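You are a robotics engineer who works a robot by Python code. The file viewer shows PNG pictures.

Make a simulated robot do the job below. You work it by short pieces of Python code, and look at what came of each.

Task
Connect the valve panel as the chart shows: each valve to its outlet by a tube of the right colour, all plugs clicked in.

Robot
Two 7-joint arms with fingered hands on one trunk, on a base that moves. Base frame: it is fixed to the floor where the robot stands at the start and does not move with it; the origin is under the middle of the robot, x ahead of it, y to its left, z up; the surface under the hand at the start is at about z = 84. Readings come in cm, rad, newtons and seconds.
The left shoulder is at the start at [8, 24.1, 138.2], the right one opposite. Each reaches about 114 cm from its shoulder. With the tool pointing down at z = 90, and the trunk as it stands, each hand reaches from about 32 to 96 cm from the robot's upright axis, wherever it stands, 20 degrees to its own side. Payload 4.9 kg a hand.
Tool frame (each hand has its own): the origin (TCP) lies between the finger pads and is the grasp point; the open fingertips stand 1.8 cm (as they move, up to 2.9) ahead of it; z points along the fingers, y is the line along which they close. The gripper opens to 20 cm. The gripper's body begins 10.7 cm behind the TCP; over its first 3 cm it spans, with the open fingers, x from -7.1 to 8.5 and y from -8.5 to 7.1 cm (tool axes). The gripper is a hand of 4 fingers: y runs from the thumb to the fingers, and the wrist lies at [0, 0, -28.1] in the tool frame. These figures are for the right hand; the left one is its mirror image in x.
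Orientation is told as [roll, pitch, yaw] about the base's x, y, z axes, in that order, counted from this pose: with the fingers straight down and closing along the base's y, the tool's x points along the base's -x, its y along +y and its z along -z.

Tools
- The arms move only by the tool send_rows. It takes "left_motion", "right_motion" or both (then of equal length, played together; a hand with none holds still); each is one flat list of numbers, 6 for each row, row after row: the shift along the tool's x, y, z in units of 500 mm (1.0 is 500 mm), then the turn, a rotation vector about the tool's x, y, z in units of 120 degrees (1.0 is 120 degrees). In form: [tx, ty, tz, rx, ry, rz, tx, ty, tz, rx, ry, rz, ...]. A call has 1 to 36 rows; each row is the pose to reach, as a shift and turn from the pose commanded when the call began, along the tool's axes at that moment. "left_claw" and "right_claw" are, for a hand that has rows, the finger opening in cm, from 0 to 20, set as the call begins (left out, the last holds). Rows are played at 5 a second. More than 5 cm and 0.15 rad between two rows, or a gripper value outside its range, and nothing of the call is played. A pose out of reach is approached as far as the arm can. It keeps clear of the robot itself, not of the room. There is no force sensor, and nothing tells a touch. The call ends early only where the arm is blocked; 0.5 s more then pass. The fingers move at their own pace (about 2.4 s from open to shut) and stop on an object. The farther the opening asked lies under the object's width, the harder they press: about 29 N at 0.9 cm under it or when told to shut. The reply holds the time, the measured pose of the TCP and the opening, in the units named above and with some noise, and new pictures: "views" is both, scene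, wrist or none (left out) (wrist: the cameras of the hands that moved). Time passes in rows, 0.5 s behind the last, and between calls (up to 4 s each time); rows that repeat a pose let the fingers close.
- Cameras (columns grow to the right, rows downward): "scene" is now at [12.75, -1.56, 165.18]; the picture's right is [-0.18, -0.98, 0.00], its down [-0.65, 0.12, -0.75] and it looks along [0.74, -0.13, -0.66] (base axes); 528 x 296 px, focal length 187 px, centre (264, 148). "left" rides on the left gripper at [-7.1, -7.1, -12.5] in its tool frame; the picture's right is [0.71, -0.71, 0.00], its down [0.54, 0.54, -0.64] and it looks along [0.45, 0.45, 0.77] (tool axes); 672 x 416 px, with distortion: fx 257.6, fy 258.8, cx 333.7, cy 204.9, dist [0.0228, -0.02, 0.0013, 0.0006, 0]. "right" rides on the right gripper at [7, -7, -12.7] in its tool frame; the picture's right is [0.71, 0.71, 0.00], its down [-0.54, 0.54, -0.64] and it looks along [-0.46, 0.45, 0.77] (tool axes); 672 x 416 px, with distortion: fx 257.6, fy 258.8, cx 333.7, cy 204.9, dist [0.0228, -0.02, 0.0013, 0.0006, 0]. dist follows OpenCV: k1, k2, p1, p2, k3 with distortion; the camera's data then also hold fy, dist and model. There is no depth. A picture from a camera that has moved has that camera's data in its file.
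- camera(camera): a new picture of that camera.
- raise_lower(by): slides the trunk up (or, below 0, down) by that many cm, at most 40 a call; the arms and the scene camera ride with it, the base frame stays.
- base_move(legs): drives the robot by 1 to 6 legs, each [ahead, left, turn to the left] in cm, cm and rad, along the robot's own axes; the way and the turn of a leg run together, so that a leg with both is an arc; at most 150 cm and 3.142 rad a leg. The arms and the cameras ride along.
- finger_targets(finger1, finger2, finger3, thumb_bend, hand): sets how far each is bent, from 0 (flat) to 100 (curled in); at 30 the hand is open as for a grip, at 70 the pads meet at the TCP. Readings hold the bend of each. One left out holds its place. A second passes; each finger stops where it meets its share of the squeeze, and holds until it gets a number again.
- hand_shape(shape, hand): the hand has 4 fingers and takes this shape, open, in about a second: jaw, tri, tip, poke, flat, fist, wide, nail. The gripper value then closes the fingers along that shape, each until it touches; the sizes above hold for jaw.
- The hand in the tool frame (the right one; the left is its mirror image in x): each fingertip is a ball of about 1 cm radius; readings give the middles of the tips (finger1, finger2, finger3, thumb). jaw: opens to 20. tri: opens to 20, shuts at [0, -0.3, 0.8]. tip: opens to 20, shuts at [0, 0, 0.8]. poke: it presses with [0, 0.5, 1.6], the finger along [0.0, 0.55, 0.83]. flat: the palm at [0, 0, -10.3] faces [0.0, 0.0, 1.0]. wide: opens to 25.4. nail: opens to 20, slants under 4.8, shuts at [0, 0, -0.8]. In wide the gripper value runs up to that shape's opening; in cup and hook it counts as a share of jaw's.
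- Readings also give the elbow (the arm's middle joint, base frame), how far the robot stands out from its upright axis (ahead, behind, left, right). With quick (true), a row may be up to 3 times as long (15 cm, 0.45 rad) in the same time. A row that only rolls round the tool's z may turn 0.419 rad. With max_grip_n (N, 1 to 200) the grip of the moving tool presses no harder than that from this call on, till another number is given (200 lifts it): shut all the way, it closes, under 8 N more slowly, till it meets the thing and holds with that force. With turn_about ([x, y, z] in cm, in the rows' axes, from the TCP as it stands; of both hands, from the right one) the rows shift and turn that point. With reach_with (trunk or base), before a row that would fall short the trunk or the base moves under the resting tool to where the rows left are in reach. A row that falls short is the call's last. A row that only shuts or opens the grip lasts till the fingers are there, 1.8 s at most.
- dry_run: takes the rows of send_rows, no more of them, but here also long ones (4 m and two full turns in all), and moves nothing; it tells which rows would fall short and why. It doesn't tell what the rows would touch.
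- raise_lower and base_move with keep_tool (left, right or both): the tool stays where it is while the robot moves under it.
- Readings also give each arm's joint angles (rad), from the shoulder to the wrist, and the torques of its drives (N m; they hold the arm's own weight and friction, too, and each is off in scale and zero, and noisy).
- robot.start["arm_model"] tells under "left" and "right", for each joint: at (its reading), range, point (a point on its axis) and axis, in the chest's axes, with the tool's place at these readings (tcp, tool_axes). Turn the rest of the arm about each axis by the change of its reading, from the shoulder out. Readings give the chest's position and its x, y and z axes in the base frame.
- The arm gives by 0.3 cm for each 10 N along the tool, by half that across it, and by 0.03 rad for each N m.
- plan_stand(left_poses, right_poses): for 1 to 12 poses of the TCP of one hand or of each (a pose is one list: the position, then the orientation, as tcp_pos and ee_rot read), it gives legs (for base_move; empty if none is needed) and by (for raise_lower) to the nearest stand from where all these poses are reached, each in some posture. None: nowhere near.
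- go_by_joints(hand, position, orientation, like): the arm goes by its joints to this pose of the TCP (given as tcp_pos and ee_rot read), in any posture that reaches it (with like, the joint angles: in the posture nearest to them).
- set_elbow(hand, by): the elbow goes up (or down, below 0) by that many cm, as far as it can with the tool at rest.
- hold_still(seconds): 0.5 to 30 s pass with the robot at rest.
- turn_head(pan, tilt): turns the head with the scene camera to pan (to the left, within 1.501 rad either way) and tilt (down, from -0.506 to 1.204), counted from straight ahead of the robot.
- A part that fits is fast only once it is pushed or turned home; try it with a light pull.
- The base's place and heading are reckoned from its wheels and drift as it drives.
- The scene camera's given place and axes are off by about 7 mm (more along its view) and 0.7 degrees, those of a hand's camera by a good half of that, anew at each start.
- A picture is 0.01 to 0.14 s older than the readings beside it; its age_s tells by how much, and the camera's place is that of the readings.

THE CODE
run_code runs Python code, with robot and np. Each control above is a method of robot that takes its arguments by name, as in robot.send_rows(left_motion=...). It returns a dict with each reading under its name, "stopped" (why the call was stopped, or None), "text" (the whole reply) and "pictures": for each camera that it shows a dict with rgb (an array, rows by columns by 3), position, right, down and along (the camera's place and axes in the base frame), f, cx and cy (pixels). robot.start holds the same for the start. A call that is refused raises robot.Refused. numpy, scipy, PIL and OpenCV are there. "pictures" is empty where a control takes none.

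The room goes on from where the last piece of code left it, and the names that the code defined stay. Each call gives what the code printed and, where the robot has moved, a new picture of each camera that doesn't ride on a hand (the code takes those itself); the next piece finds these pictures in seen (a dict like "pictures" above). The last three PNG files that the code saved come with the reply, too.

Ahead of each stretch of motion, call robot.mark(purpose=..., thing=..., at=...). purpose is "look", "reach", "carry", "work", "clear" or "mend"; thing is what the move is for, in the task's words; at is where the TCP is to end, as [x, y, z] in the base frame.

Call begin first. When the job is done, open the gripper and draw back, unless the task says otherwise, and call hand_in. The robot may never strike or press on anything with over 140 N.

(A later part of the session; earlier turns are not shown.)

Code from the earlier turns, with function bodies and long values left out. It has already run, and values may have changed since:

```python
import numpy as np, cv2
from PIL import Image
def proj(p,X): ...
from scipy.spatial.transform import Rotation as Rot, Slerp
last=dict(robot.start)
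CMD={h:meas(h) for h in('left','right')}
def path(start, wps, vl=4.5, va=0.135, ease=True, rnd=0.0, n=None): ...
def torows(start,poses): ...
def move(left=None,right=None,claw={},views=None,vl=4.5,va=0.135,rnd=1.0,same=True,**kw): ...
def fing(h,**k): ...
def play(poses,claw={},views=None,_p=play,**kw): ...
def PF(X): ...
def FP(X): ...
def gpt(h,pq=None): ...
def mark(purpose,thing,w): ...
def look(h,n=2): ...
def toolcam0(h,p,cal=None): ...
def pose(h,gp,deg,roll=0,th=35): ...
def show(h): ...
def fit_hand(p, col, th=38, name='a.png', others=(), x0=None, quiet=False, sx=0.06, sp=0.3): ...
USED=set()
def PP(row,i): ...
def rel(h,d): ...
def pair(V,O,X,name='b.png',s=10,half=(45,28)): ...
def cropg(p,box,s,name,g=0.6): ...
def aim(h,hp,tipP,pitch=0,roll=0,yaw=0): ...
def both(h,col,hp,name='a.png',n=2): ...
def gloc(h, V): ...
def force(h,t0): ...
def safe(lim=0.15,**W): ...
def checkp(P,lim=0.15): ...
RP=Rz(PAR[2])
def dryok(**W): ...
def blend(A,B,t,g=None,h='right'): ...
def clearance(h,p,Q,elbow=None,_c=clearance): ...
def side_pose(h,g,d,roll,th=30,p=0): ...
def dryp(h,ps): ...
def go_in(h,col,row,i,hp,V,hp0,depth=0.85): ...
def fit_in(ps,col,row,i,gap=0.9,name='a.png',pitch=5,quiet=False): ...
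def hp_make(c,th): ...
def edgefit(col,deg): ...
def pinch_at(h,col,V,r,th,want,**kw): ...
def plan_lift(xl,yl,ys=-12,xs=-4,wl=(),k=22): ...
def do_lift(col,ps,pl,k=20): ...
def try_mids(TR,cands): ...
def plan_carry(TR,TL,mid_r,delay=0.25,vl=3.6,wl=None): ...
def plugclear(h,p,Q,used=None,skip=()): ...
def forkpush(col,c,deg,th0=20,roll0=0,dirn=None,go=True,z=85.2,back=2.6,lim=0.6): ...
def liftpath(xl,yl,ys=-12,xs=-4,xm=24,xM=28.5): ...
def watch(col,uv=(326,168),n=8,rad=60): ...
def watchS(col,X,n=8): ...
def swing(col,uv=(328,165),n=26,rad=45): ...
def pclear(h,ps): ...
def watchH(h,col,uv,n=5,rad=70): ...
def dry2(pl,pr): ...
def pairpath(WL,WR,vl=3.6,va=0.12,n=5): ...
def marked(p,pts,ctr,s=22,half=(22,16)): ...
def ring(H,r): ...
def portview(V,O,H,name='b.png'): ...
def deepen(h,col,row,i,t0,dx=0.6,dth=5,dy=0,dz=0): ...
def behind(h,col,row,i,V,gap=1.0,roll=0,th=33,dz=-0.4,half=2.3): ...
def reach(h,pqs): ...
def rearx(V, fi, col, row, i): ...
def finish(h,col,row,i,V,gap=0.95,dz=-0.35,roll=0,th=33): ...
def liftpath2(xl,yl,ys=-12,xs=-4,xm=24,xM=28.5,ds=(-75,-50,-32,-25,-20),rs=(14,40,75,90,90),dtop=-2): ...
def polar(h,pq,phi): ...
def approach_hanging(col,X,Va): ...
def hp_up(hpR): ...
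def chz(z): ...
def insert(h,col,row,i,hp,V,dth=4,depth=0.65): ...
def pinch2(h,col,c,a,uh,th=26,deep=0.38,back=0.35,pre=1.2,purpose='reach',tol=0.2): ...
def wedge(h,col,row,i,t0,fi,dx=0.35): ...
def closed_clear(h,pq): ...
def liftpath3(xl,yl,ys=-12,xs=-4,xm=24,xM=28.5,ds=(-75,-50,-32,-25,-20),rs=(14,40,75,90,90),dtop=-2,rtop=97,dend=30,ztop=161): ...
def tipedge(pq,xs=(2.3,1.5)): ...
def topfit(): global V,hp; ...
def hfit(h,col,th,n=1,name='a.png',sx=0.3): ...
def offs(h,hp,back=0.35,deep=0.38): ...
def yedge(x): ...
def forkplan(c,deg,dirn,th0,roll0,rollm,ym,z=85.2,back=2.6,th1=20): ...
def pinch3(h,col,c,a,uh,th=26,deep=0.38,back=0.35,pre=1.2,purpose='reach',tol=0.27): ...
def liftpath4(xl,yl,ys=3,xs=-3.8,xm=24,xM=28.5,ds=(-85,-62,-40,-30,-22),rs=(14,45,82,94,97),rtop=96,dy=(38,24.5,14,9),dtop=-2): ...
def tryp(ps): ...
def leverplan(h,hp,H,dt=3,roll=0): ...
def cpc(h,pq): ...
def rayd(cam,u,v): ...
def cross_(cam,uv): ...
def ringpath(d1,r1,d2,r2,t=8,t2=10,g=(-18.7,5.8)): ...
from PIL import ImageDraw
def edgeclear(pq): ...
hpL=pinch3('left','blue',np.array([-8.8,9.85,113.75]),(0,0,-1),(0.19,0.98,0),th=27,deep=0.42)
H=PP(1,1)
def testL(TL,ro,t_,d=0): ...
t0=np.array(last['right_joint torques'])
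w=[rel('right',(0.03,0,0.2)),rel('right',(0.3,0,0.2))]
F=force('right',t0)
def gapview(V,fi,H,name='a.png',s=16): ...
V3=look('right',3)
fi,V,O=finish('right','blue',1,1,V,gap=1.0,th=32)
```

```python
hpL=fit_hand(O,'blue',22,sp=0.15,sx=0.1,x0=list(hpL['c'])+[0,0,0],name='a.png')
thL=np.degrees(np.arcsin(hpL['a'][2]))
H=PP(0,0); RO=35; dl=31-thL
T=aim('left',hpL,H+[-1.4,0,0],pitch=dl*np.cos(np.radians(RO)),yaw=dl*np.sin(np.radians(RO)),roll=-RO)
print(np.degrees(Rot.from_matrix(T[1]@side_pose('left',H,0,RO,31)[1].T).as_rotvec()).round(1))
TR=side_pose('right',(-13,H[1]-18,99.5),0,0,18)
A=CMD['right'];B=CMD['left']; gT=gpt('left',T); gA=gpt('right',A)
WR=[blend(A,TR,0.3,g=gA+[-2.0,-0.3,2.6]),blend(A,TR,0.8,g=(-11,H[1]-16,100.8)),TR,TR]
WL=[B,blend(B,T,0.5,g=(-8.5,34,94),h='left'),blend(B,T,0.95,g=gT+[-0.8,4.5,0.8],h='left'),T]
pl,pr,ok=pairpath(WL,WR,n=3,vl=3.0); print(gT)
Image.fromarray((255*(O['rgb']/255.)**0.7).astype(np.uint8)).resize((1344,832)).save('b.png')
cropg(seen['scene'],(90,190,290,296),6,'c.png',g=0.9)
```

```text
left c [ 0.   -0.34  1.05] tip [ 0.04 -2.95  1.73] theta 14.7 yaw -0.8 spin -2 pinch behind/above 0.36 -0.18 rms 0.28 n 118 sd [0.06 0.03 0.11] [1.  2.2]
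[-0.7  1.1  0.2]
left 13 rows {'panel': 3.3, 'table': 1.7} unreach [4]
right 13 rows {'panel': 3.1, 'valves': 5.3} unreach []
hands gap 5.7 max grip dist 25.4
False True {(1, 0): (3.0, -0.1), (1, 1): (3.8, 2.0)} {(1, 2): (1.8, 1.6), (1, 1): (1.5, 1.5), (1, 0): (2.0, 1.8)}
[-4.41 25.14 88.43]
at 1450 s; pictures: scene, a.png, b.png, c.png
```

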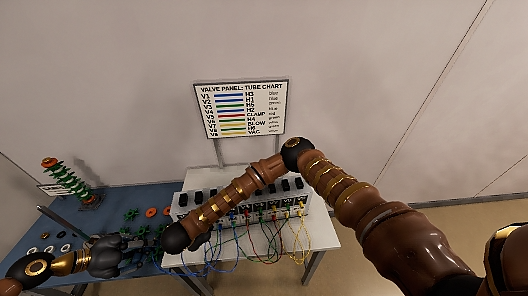

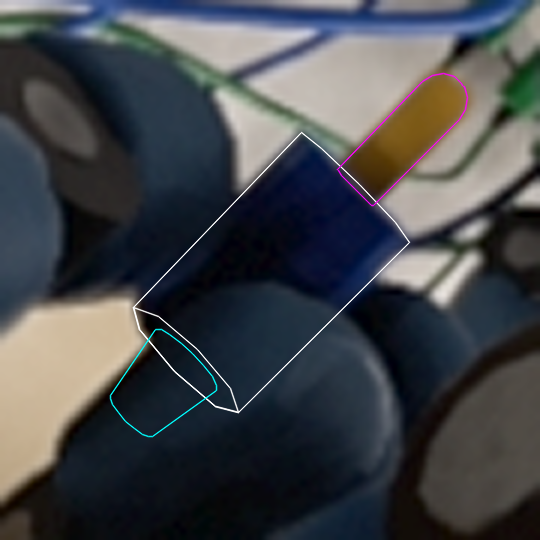

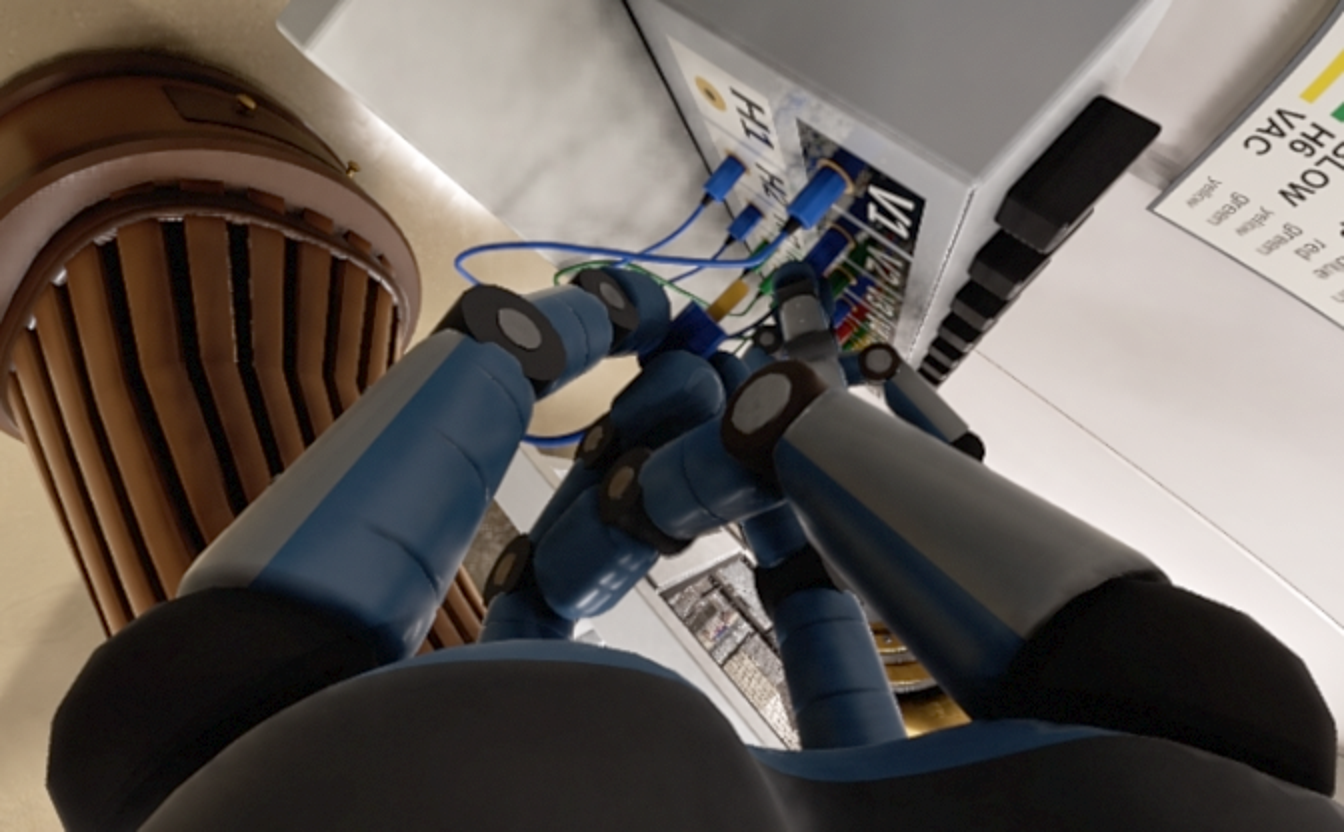

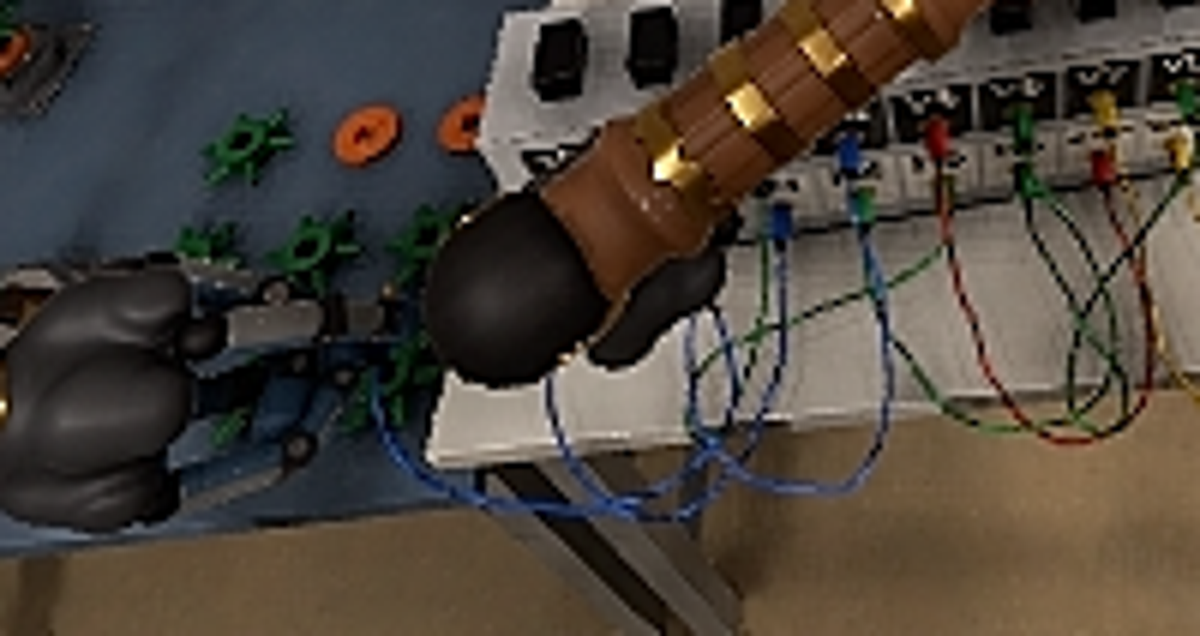

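```python
hpE=hp_make([0.0,-0.36,1.05],12.5); dl=30-12.5
T=aim('left',hpE,H+[-1.4,0,0],pitch=dl*np.cos(np.radians(RO)),yaw=dl*np.sin(np.radians(RO)),roll=-RO); gT=gpt('left',T)
WL=[B,blend(B,T,0.6,g=(-8.5,33.5,94),h='left'),blend(B,T,0.97,g=gT+[-0.8,4.2,1.0],h='left'),T]
pl,pr,ok=pairpath(WL,WR,n=3,vl=3.0)
assert dry2(pl,pr) and min(min(clearance('left',*p_).values()) for p_ in pl)>1.0
mark('clear','last blue tube, plug in V2',pr)
fing('right',finger1=65.5,finger3=65.5)
mark('carry','last blue tube to H1',pl)
play({'left':pl,'right':pr},max_grip_n=15)
print(last['left_fingertips'])
hp,V,O=both('left','blue',hpE); portview(V,O,H)
print(H,len(V['ports']),len(O['ports'])); show('left')
Image.fromarray(np.vstack([(255*(p_['rgb']/255.)**0.7).astype(np.uint8) for p_ in (V,O)])).resize((1008,1248)).save('c.png')
```

```text
left 13 rows {'panel': 3.2, 'table': 1.6} unreach []
right 13 rows {'panel': 3.1, 'valves': 5.3} unreach []
hands gap 5.7 max grip dist 25.0
True True {(1, 0): (3.0, -0.3), (1, 1): (3.8, 2.0)} {(1, 2): (1.8, 1.6), (1, 1): (1.5, 1.5), (1, 0): (2.0, 1.8)}
right [65.0, 81.0, 65.0, 100.0] [[2.2, -0.18, 0.75], [-0.02, -0.46, -1.5], [-2.22, -0.07, 0.78], [-0.07, 3.3, -5.34]] 5.82
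right off by [ 0.25 -0.03  0.17] [ 0. -0. -0.]
[[-1.55, 0.02, 1.21], [-0.01, -0.44, -1.51], [1.5, 0.09, 1.06], [-0.05, 3.39, -5.32]]
left tip [-1.55 25.58 89.04] yaw 8.3 pitch 13.0 | tool tip [ 0.01 -2.95  1.73] theta 14.5 behind 0.36 rms 0.27 [111, 46]
[ 0.   25.55 89.02] 1 1
left grip [-4.45 25.35 88.45] q [ 1.66  1.09 -2.3   2.04  0.94 -0.45 -2.4 ] elbow [-50.18  62.27 124.79] tips [[-1.55, 0.02, 1.21], [-0.01, -0.44, -1.51], [1.5, 0.09, 1.06], [-0.05, 3.39, -5.32]]
at 1454 s; pictures: scene, a.png, b.png, c.png
```

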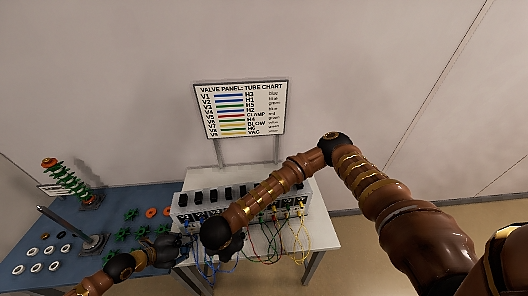

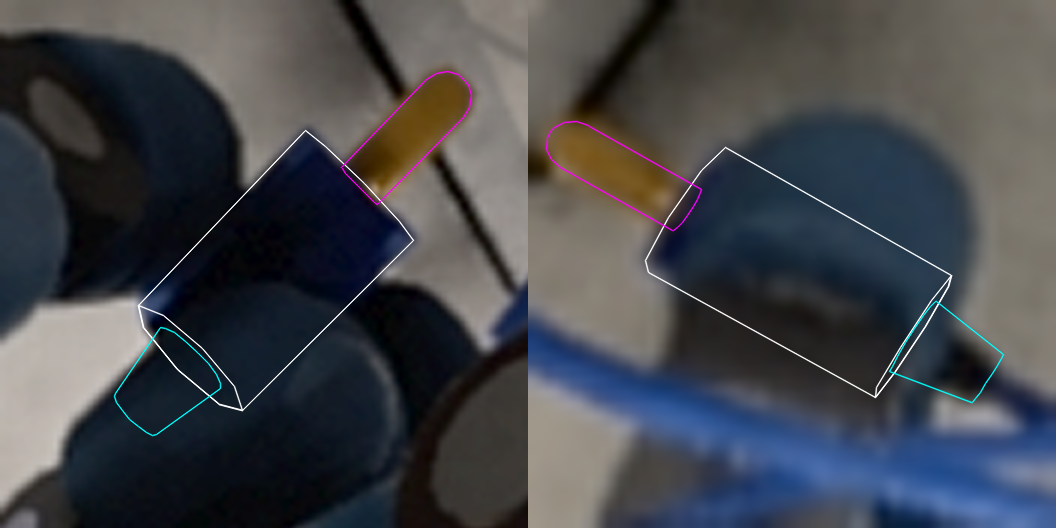

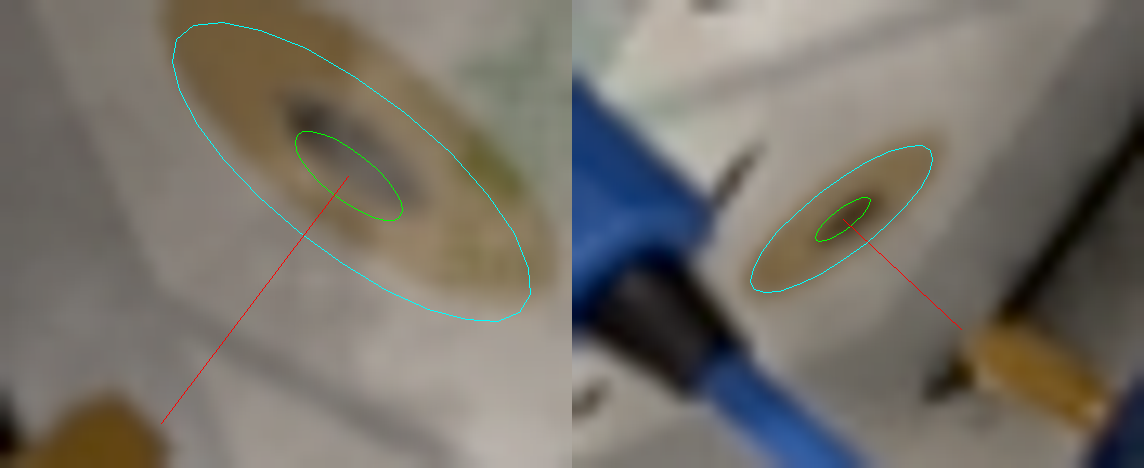

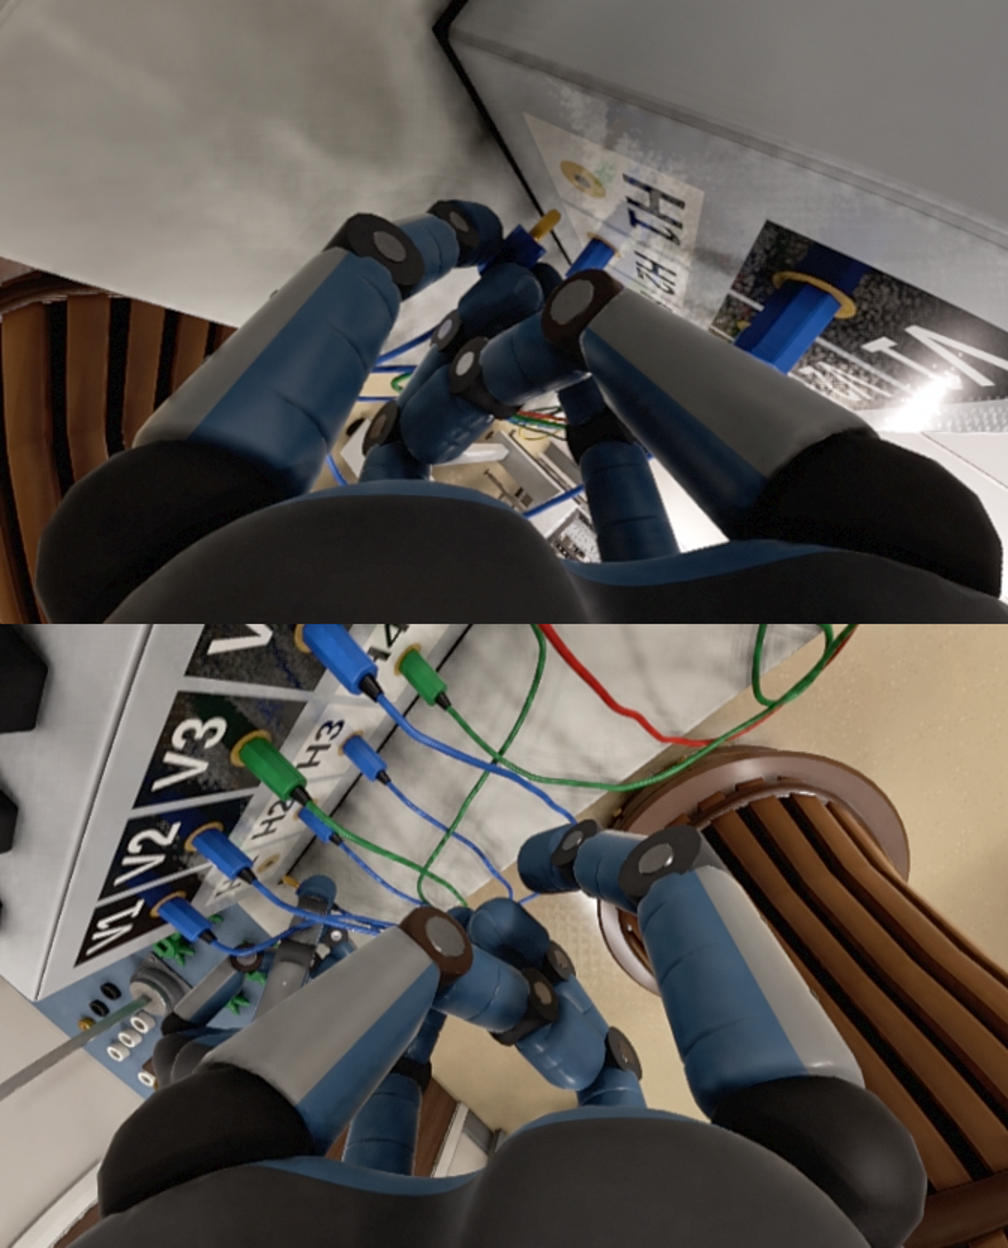

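```python
t0=np.array(last['left_joint torques'])
fi,V,O=go_in('left','blue',0,0,hp,V,hp,depth=0.75)
print(force('left',t0),last['left_fingertips'])
gapview(V,fi,H,name='c.png',s=12)
```

```text
left tip [-1.54 25.56 89.03] yaw 7.7 pitch 12.7 | tool tip [ 0.02 -2.95  1.75] theta 15.1 behind 0.36 rms 0.30 [113]
left 1 rows {'panel': 0.9, 'valves': 5.7, 'table': 2.4} unreach [] end [ 70 120]
hands gap 12.2 max grip dist 23.7
gap 0.86 yaw 0.1 pitch 2.8 rear [-3.35 25.55 88.86] grip pt [-2.23 25.63 89.13] rms 0.09 [25, 0] shift [-0.   -0.03  0.01]
[[-1.53, 0.2, 1.25], [-0.01, -0.44, -1.51], [1.58, 0.37, 1.09], [-0.02, 3.34, -5.25]] [-2.3  25.68 89.1 ] [-2.12 25.51 89.17]
[ 6.3  1.9 -1. ] [[-1.53, 0.2, 1.25], [-0.01, -0.44, -1.51], [1.58, 0.37, 1.09], [-0.02, 3.34, -5.25]]
at 1457 s; pictures: scene, a.png, b.png, c.png
```

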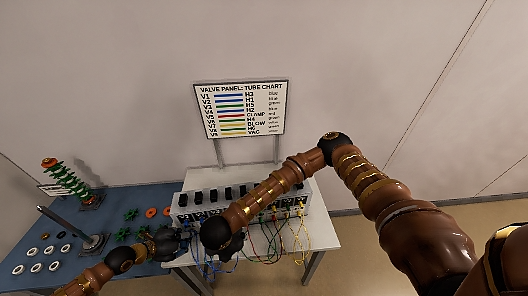

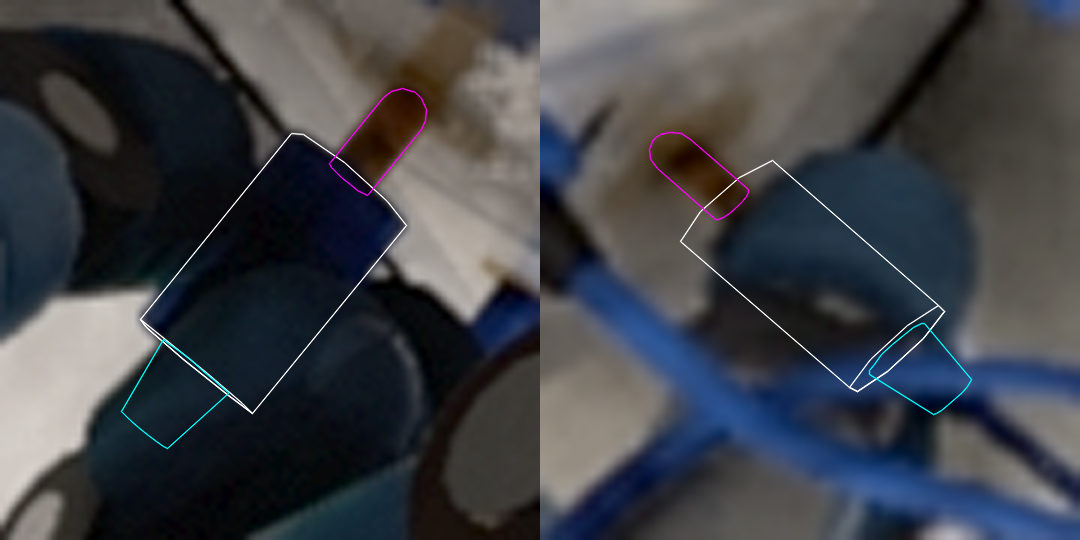

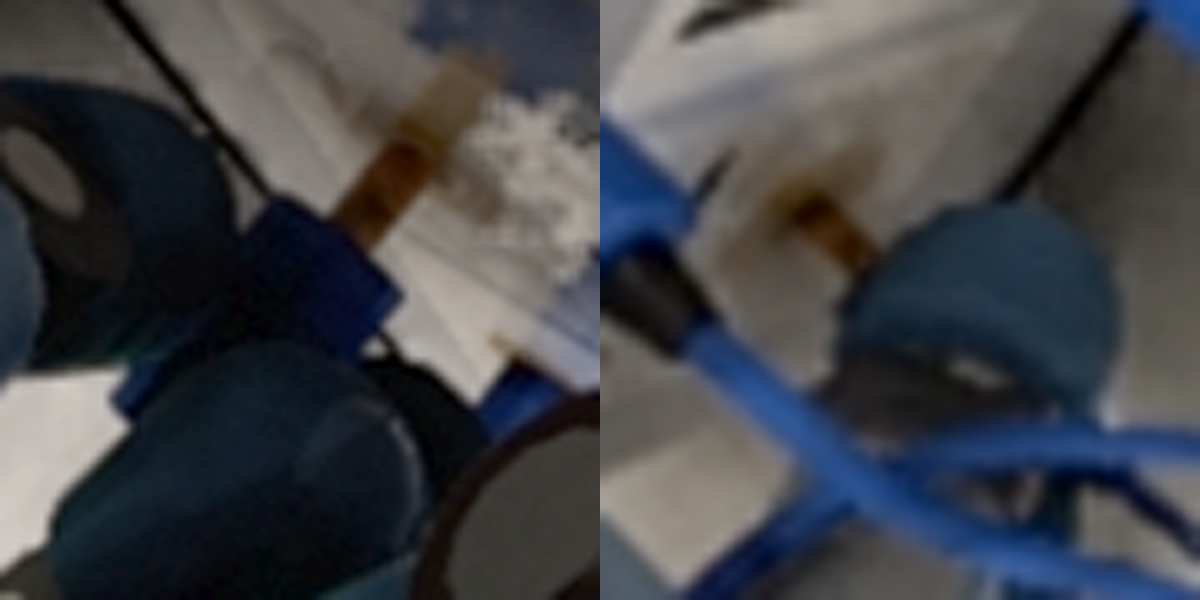

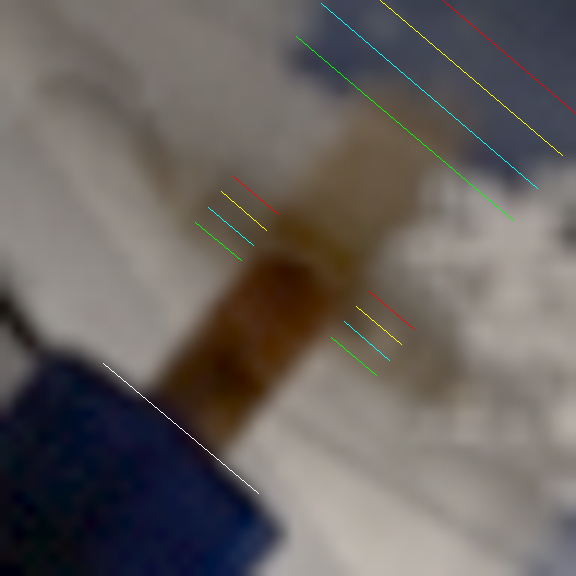

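```python
print(gloc('left',V),gpt('left'),gpt('left',CMD['left']))
Pb=pose('left',H+np.array([-4.42,0,-0.3]),0,-35,31)
assert dryok(left=[Pb,pose('left',H+np.array([-2.35,0,0.1]),0,-35,31)]); print(plugclear('left',*Pb))
fi,V,O=finish('left','blue',0,0,V,gap=1.0,th=31,roll=-35,dz=-0.3)
print(sorted(USED),len(USED))
```

```text
[-2.23 25.66 89.12] [-2.3  25.68 89.1 ] [-2.12 25.51 89.17]
{(1, 1): (3.9, 2.3), (1, 0): (3.5, 1.6)}
left 1 rows {'panel': 3.3, 'table': 2.0} unreach [] end [ 70 120]
hands gap 11.0 max grip dist 23.0
left [62.0, 81.0, 63.0, 100.0] [[-2.68, -0.02, 1.06], [0.02, -0.53, -1.57], [2.68, 0.09, 0.98], [-0.03, 3.34, -5.34]] 6.25
gap 1.12 yaw 2.3 pitch 8.6 rear [-3.58 25.4  88.48] grip pt [-4.53 25.51 88.69] rms 0.20 [83, 27] shift [-0.05 -0.04 -0.01]
cover 1.0
left [70.0, 81.0, 70.0, 100.0] [[-1.02, 0.08, 0.82], [0.0, -0.5, -1.66], [0.93, -0.02, 0.74], [-0.03, 3.34, -5.34]] 5.52
left off by [-0.36  0.56 -0.05] [ 0.01  0.01 -0.01]
force [13.4 -0.9 -0.4] [-1.02, 0.03, 0.7] [0.96, 0.12, 0.69]
gap 0.08 yaw 0.8 pitch 0.3 rear [-2.58 25.51 89.  ] grip pt [-3.18 25.6  89.15] rms 0.23 [56, 29] shift [-0.13 -0.1   0.01]
gap 0.12 yaw 1.4 pitch 0.5 rear [-2.62 25.49 89.  ] grip pt [-3.93 25.55 89.1 ] rms 0.23 [67, 32] shift [-0.19 -0.08 -0.08]
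tips [-0.94, 0.02, 0.68] [0.83, -0.54, 0.7]
rear [-2.08, -2.06, -2.1]
[(0, 0), (0, 1), (0, 2), (0, 3), (0, 4), (0, 5), (0, 6), (0, 7), (0, 8), (1, 0), (1, 1), (1, 2), (1, 3), (1, 4), (1, 5), (1, 6), (1, 7), (1, 8)] 18
at 1466 s; pictures: scene, c.png, a.png, b.png
```

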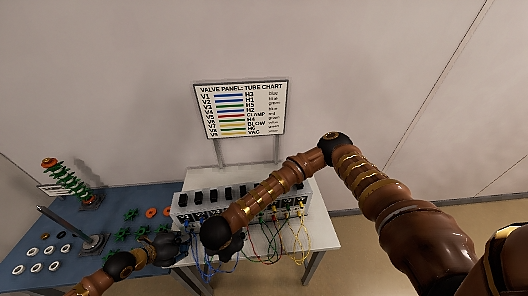

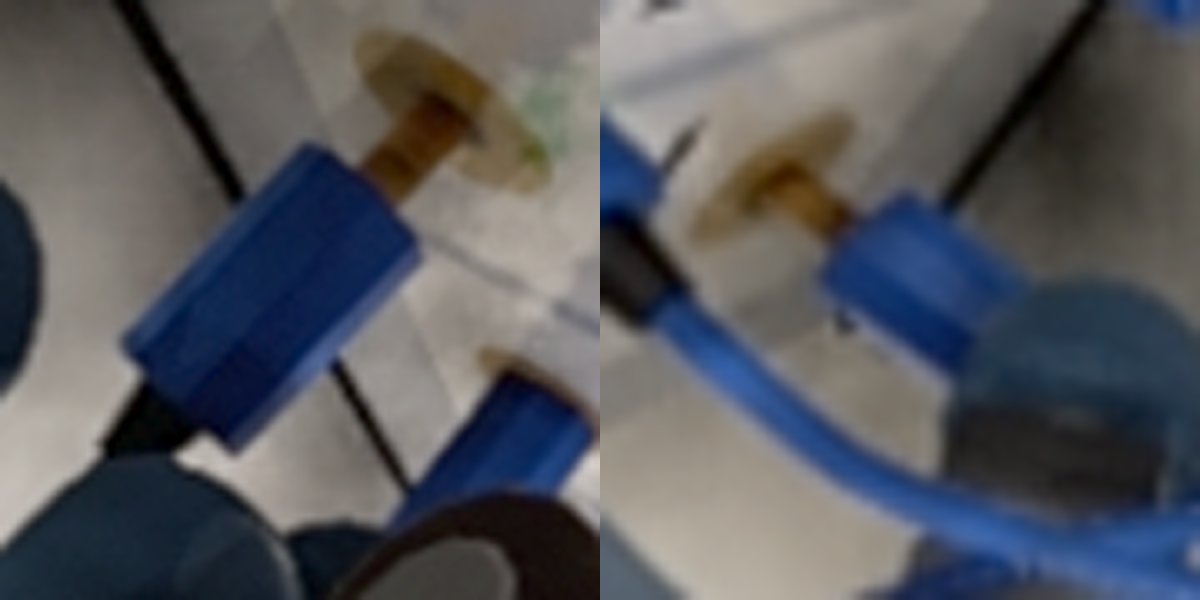

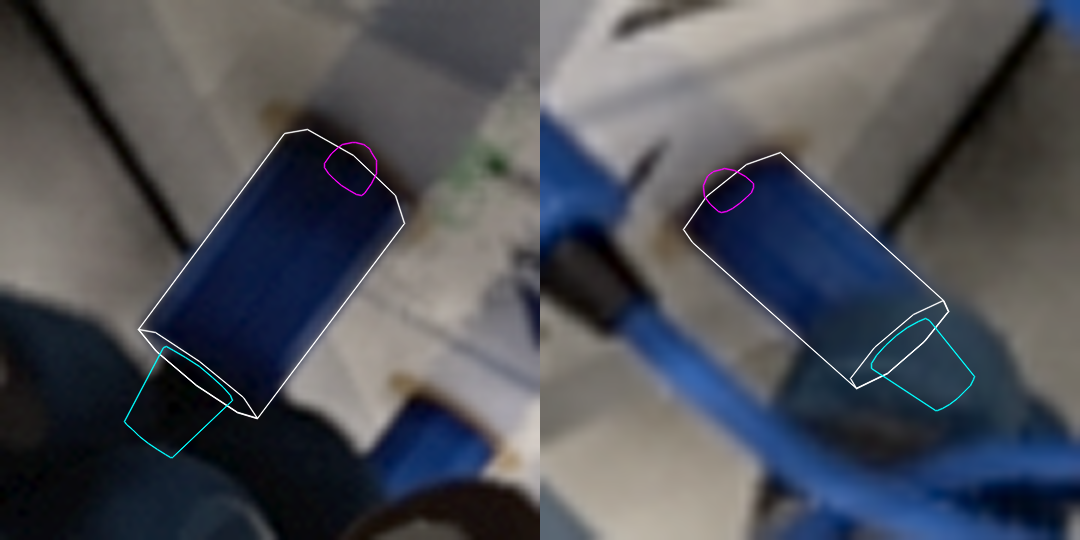

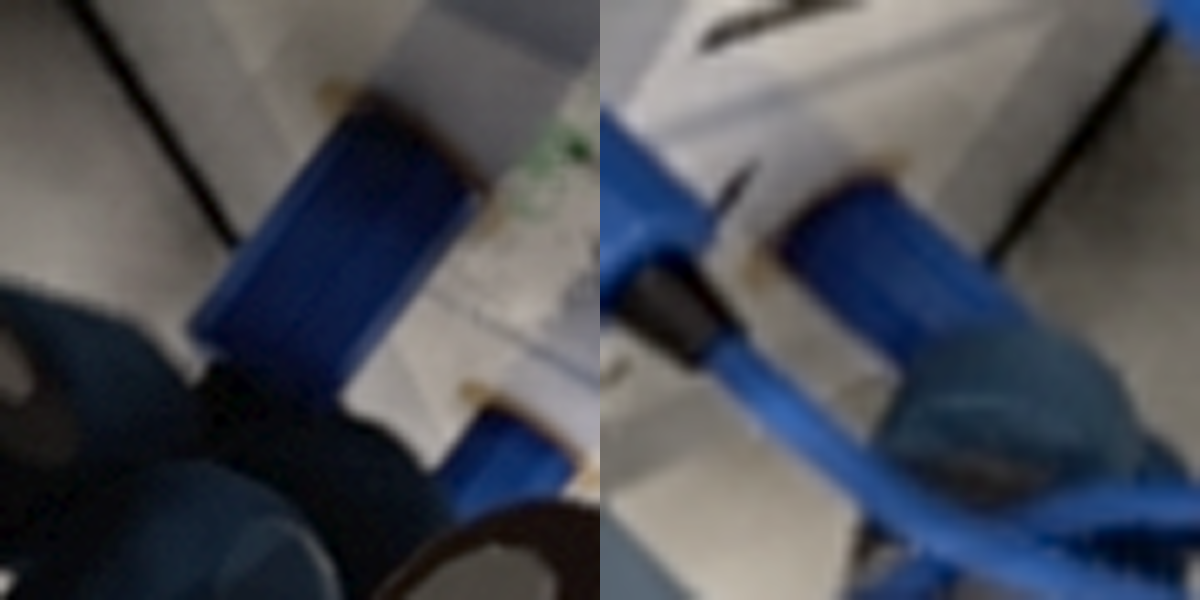

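```python
A=CMD['right'];B=CMD['left']; gB=gpt('left',B); zb=B[1][:,2]@RP
L2=side_pose('left',(-13,31,105),0,22,20); R2=side_pose('right',(-13.5,-11,105),0,0,16)
WL=[blend(B,L2,0.0,g=gB-zb*3.5+[-0.3,0,0],h='left'),blend(B,L2,0.3,g=(-9.5,33,97),h='left'),L2]
WR=[blend(A,R2,0.2,g=(-13.2,5,102)),blend(A,R2,0.6,g=(-13.4,-3,104.5)),R2]
pl,pr,ok=pairpath(WL,WR,n=3,vl=3.4)
assert ok
mark('clear','last blue tube, plug in H1',pl)
fing('left',finger1=65,finger3=65)
play({'left':pl,'right':pr},max_grip_n=15)
FL=look('left',3); FR1=look('right',3)
R3=side_pose('right',(-14.5,-28,108),0,0,16)
pr=path(CMD['right'],[R3],3.6,0.12); assert checkp({'right':pr},1) and dryp('right',pr)
mark('clear','valve panel',pr)
play({'right':pr},max_grip_n=15)
FR2=look('right',3)
for n_,p_,box in (('a.png',FL,(260,0,672,300)),('b.png',FR1,(0,0,412,300)),('c.png',FR2,(0,0,412,300))): cropg(p_,box,3,n_,g=0.75)
```

```text
left 10 rows {'panel': 3.0, 'table': 2.8} unreach []
right 10 rows {} unreach []
hands gap 11.7 max grip dist 42.0
True True {(0, 0): (1.6, 1.6), (1, 0): (2.8, -0.5)} {}
left [65.0, 81.0, 65.0, 100.0] [[-2.21, -0.05, 0.77], [-0.04, -0.54, -1.41], [2.24, 0.06, 0.76], [-0.03, 3.34, -5.34]] 5.73
right 6 rows {} unreach [2, 4]
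hands gap 30.3 max grip dist 59.1
Traceback (most recent call last):
  File "code438", line 12, in <module>
    pr=path(CMD['right'],[R3],3.6,0.12); assert checkp({'right':pr},1) and dryp('right',pr)
                                                ^^^^^^^^^^^^^^^^^^^^^^^^^^^^^^^^^^^^^^^^^^^
AssertionError
at 1469 s; pictures: scene
```

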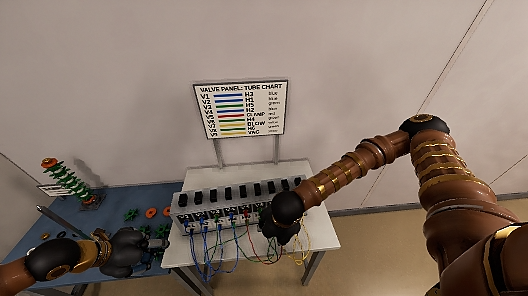

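```python
for n_,p_,box in (('a.png',FL,(260,0,672,300)),('b.png',FR1,(0,0,412,300))): cropg(p_,box,3,n_,g=0.75)
cropg(seen['scene'],(160,180,340,290),7,'c.png',g=0.9)
for g,d,ro,t_ in [((-14.5,-28,108),0,0,16),((-14.5,-28,106),0,10,12),((-12,-28,105),-10,10,10),((-14.5,-28,106),0,25,16)]:
    t=robot.dry_run(right_motion=torows(CMD['right'],path(CMD['right'],[side_pose('right',g,d,ro,t_)],3.6,0.12)))['text']; print(g,d,ro,t_,t[:110] if 'fall short' in t else 'REACH')
```

```text
(-14.5, -28, 108) 0 0 16 right hand would fall short: row 2, 3, 4, 5, 6 (row 2: joint 4 at its end (1 is at the shoulder); short by 1.3
(-14.5, -28, 106) 0 10 12 right hand would fall short: row 2, 3, 4, 5, 6 (row 2: joint 4 at its end (1 is at the shoulder); short by 0.9
(-12, -28, 105) -10 10 10 REACH
(-14.5, -28, 106) 0 25 16 right hand would fall short: row 2, 3, 4, 5, 6 (row 2: joint 4 at its end (1 is at the shoulder); short by 2.4
at 1469 s; pictures: scene, a.png, b.png, c.png
```

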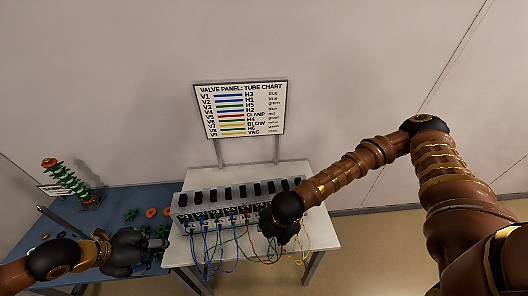

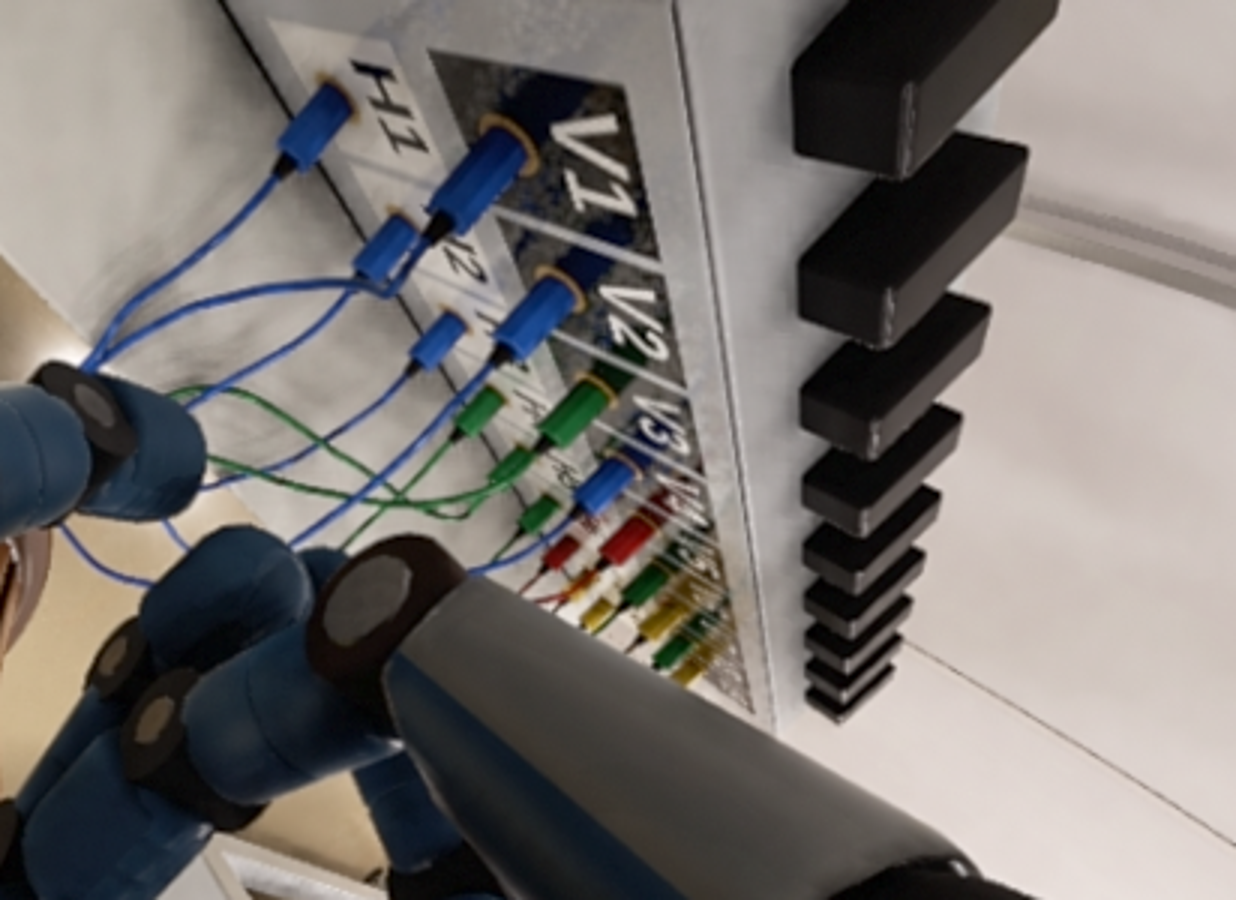

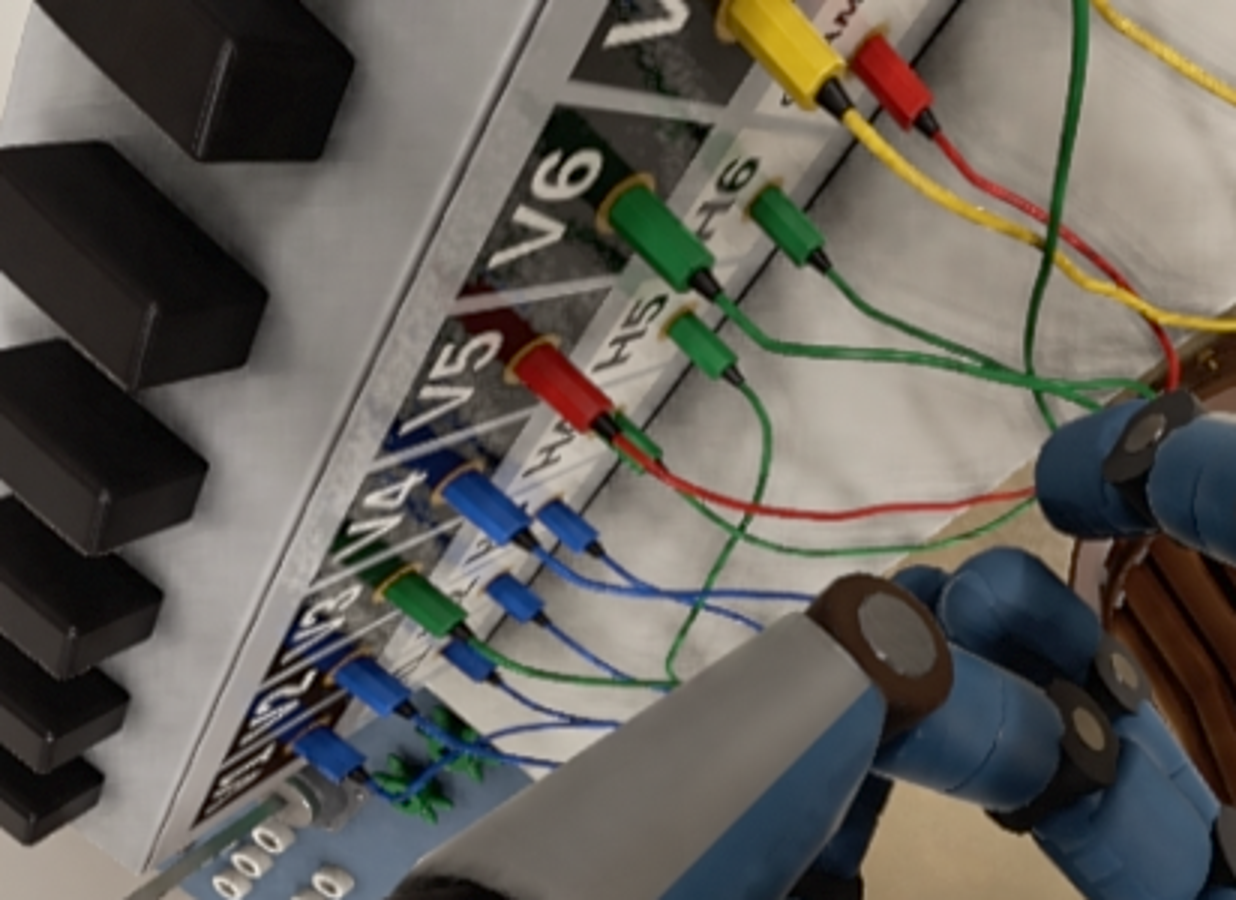

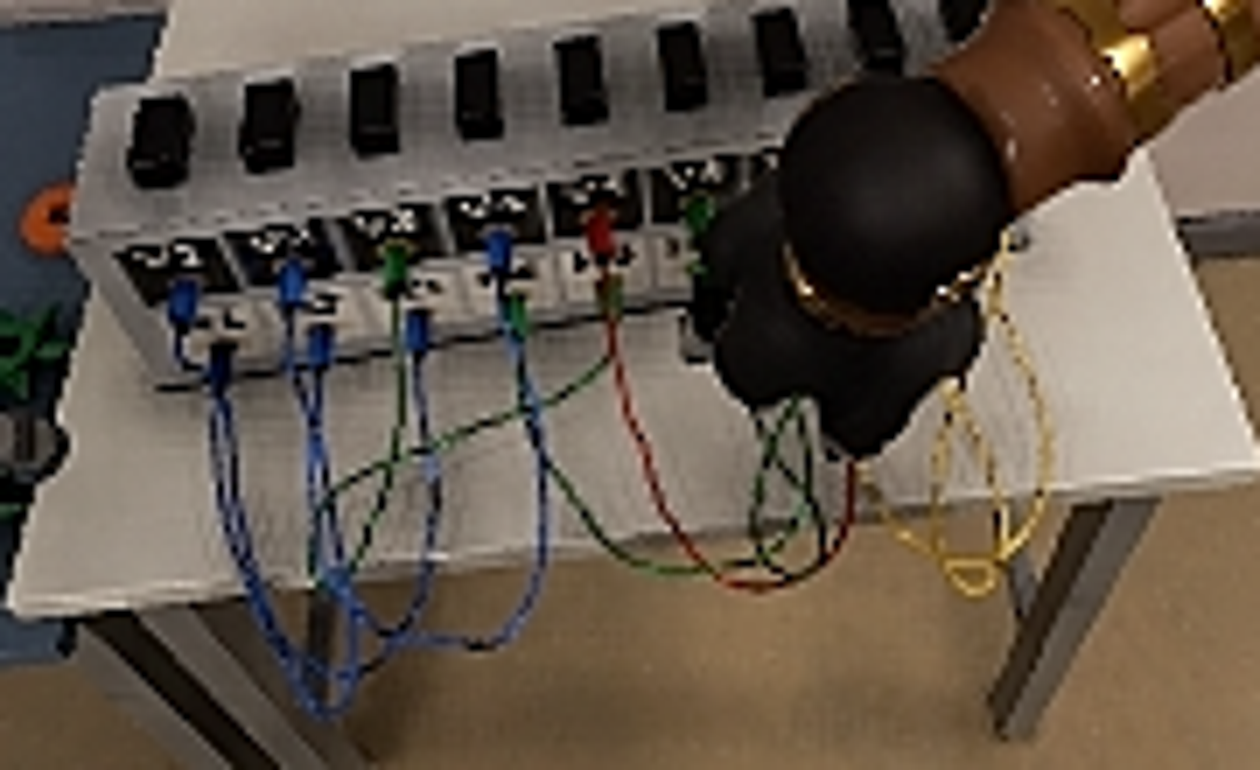

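```python
A=CMD['right'];B=CMD['left']
R3=side_pose('right',(-12,-28,105),-10,10,10); L3=side_pose('left',(-17,35,118),0,22,20)
pl,pr,ok=pairpath([L3],[R3],n=3,vl=3.6)
assert dry2(pl,pr) and min(min(clearance('right',*p_).values()) for p_ in pr)>2 and min(min(clearance('left',*p_).values()) for p_ in pl)>2
mark('clear','valve panel',pr)
play({'left':pl,'right':pr},max_grip_n=15)
FR2=look('right',3)
cropg(FR2,(0,0,412,300),3,'b.png',g=0.75)
for g,d,ro,t_ in [((-12,-42,118),-15,40,20),((-10,-45,118),-20,30,10),((-10,-45,120),-15,60,25)]:
    t=robot.dry_run(right_motion=torows(CMD['right'],path(CMD['right'],[side_pose('right',g,d,ro,t_)],3.6,0.12)))['text']; print(g,d,ro,t_,t[:110] if 'fall short' in t else 'REACH')
```

```text
left 7 rows {} unreach [4, 6]
right 7 rows {} unreach [2]
hands gap 30.2 max grip dist 64.5
left hand would fall short: row 5, 6, 7 (row 5: joint 4 at its end (1 is at the shoulder); short by 1.9 cm and 0.0 rad; the last pose is in reach with the trunk moved by 5.0 cm; with reach_with the robot looks for a place from which the rows are in reach)
left fingertips at the last pose, as now bent (base frame): [[94.6, 58.5, 117.2], [93.5, 58.0, 120.3], [91.6, 55.7, 118.9], [90.8, 62.1, 122.4]]
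False False {} {}
left hand would fall short: row 5, 6, 7 (row 5: joint 4 at its end (1 is at the shoulder); short by 1.9 cm and 0.0 rad; the last pose is in reach with the trunk moved by 5.0 cm; with reach_with the robot looks for a place from which the rows are in reach)
left fingertips at the last pose, as now bent (base frame): [[94.6, 58.5, 117.2], [93.5, 58.0, 120.3], [91.6, 55.7, 118.9], [90.8, 62.1, 122.4]]
Traceback (most recent call last):
  File "code440", line 4, in <module>
    assert dry2(pl,pr) and min(min(clearance('right',*p_).values()) for p_ in pr)>2 and min(min(clearance('left',*p_).values()) for p_ in pl)>2
           ^^^^^^^^^^^^^^^^^^^^^^^^^^^^^^^^^^^^^^^^^^^^^^^^^^^^^^^^^^^^^^^^^^^^^^^^^^^^^^^^^^^^^^^^^^^^^^^^^^^^^^^^^^^^^^^^^^^^^^^^^^^^^^^^^^^^
AssertionError
at 1469 s; pictures: scene
```

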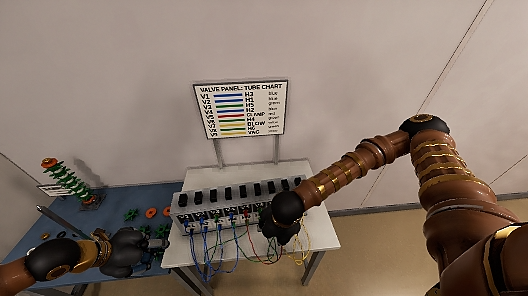

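```python
pr=path(CMD['right'],[R3],3.6,0.12)
assert dryp('right',pr) and min(min(clearance('right',*p_).values()) for p_ in pr)>2
mark('clear','valve panel',pr)
play({'right':pr},max_grip_n=15)
FR2=look('right',3)
cropg(FR2,(0,0,412,300),3,'b.png',g=0.75)
Image.fromarray(FR2['rgb']).resize((1344,832)).save('c.png')
```

```text
at 1472 s; pictures: scene, b.png, c.png
```

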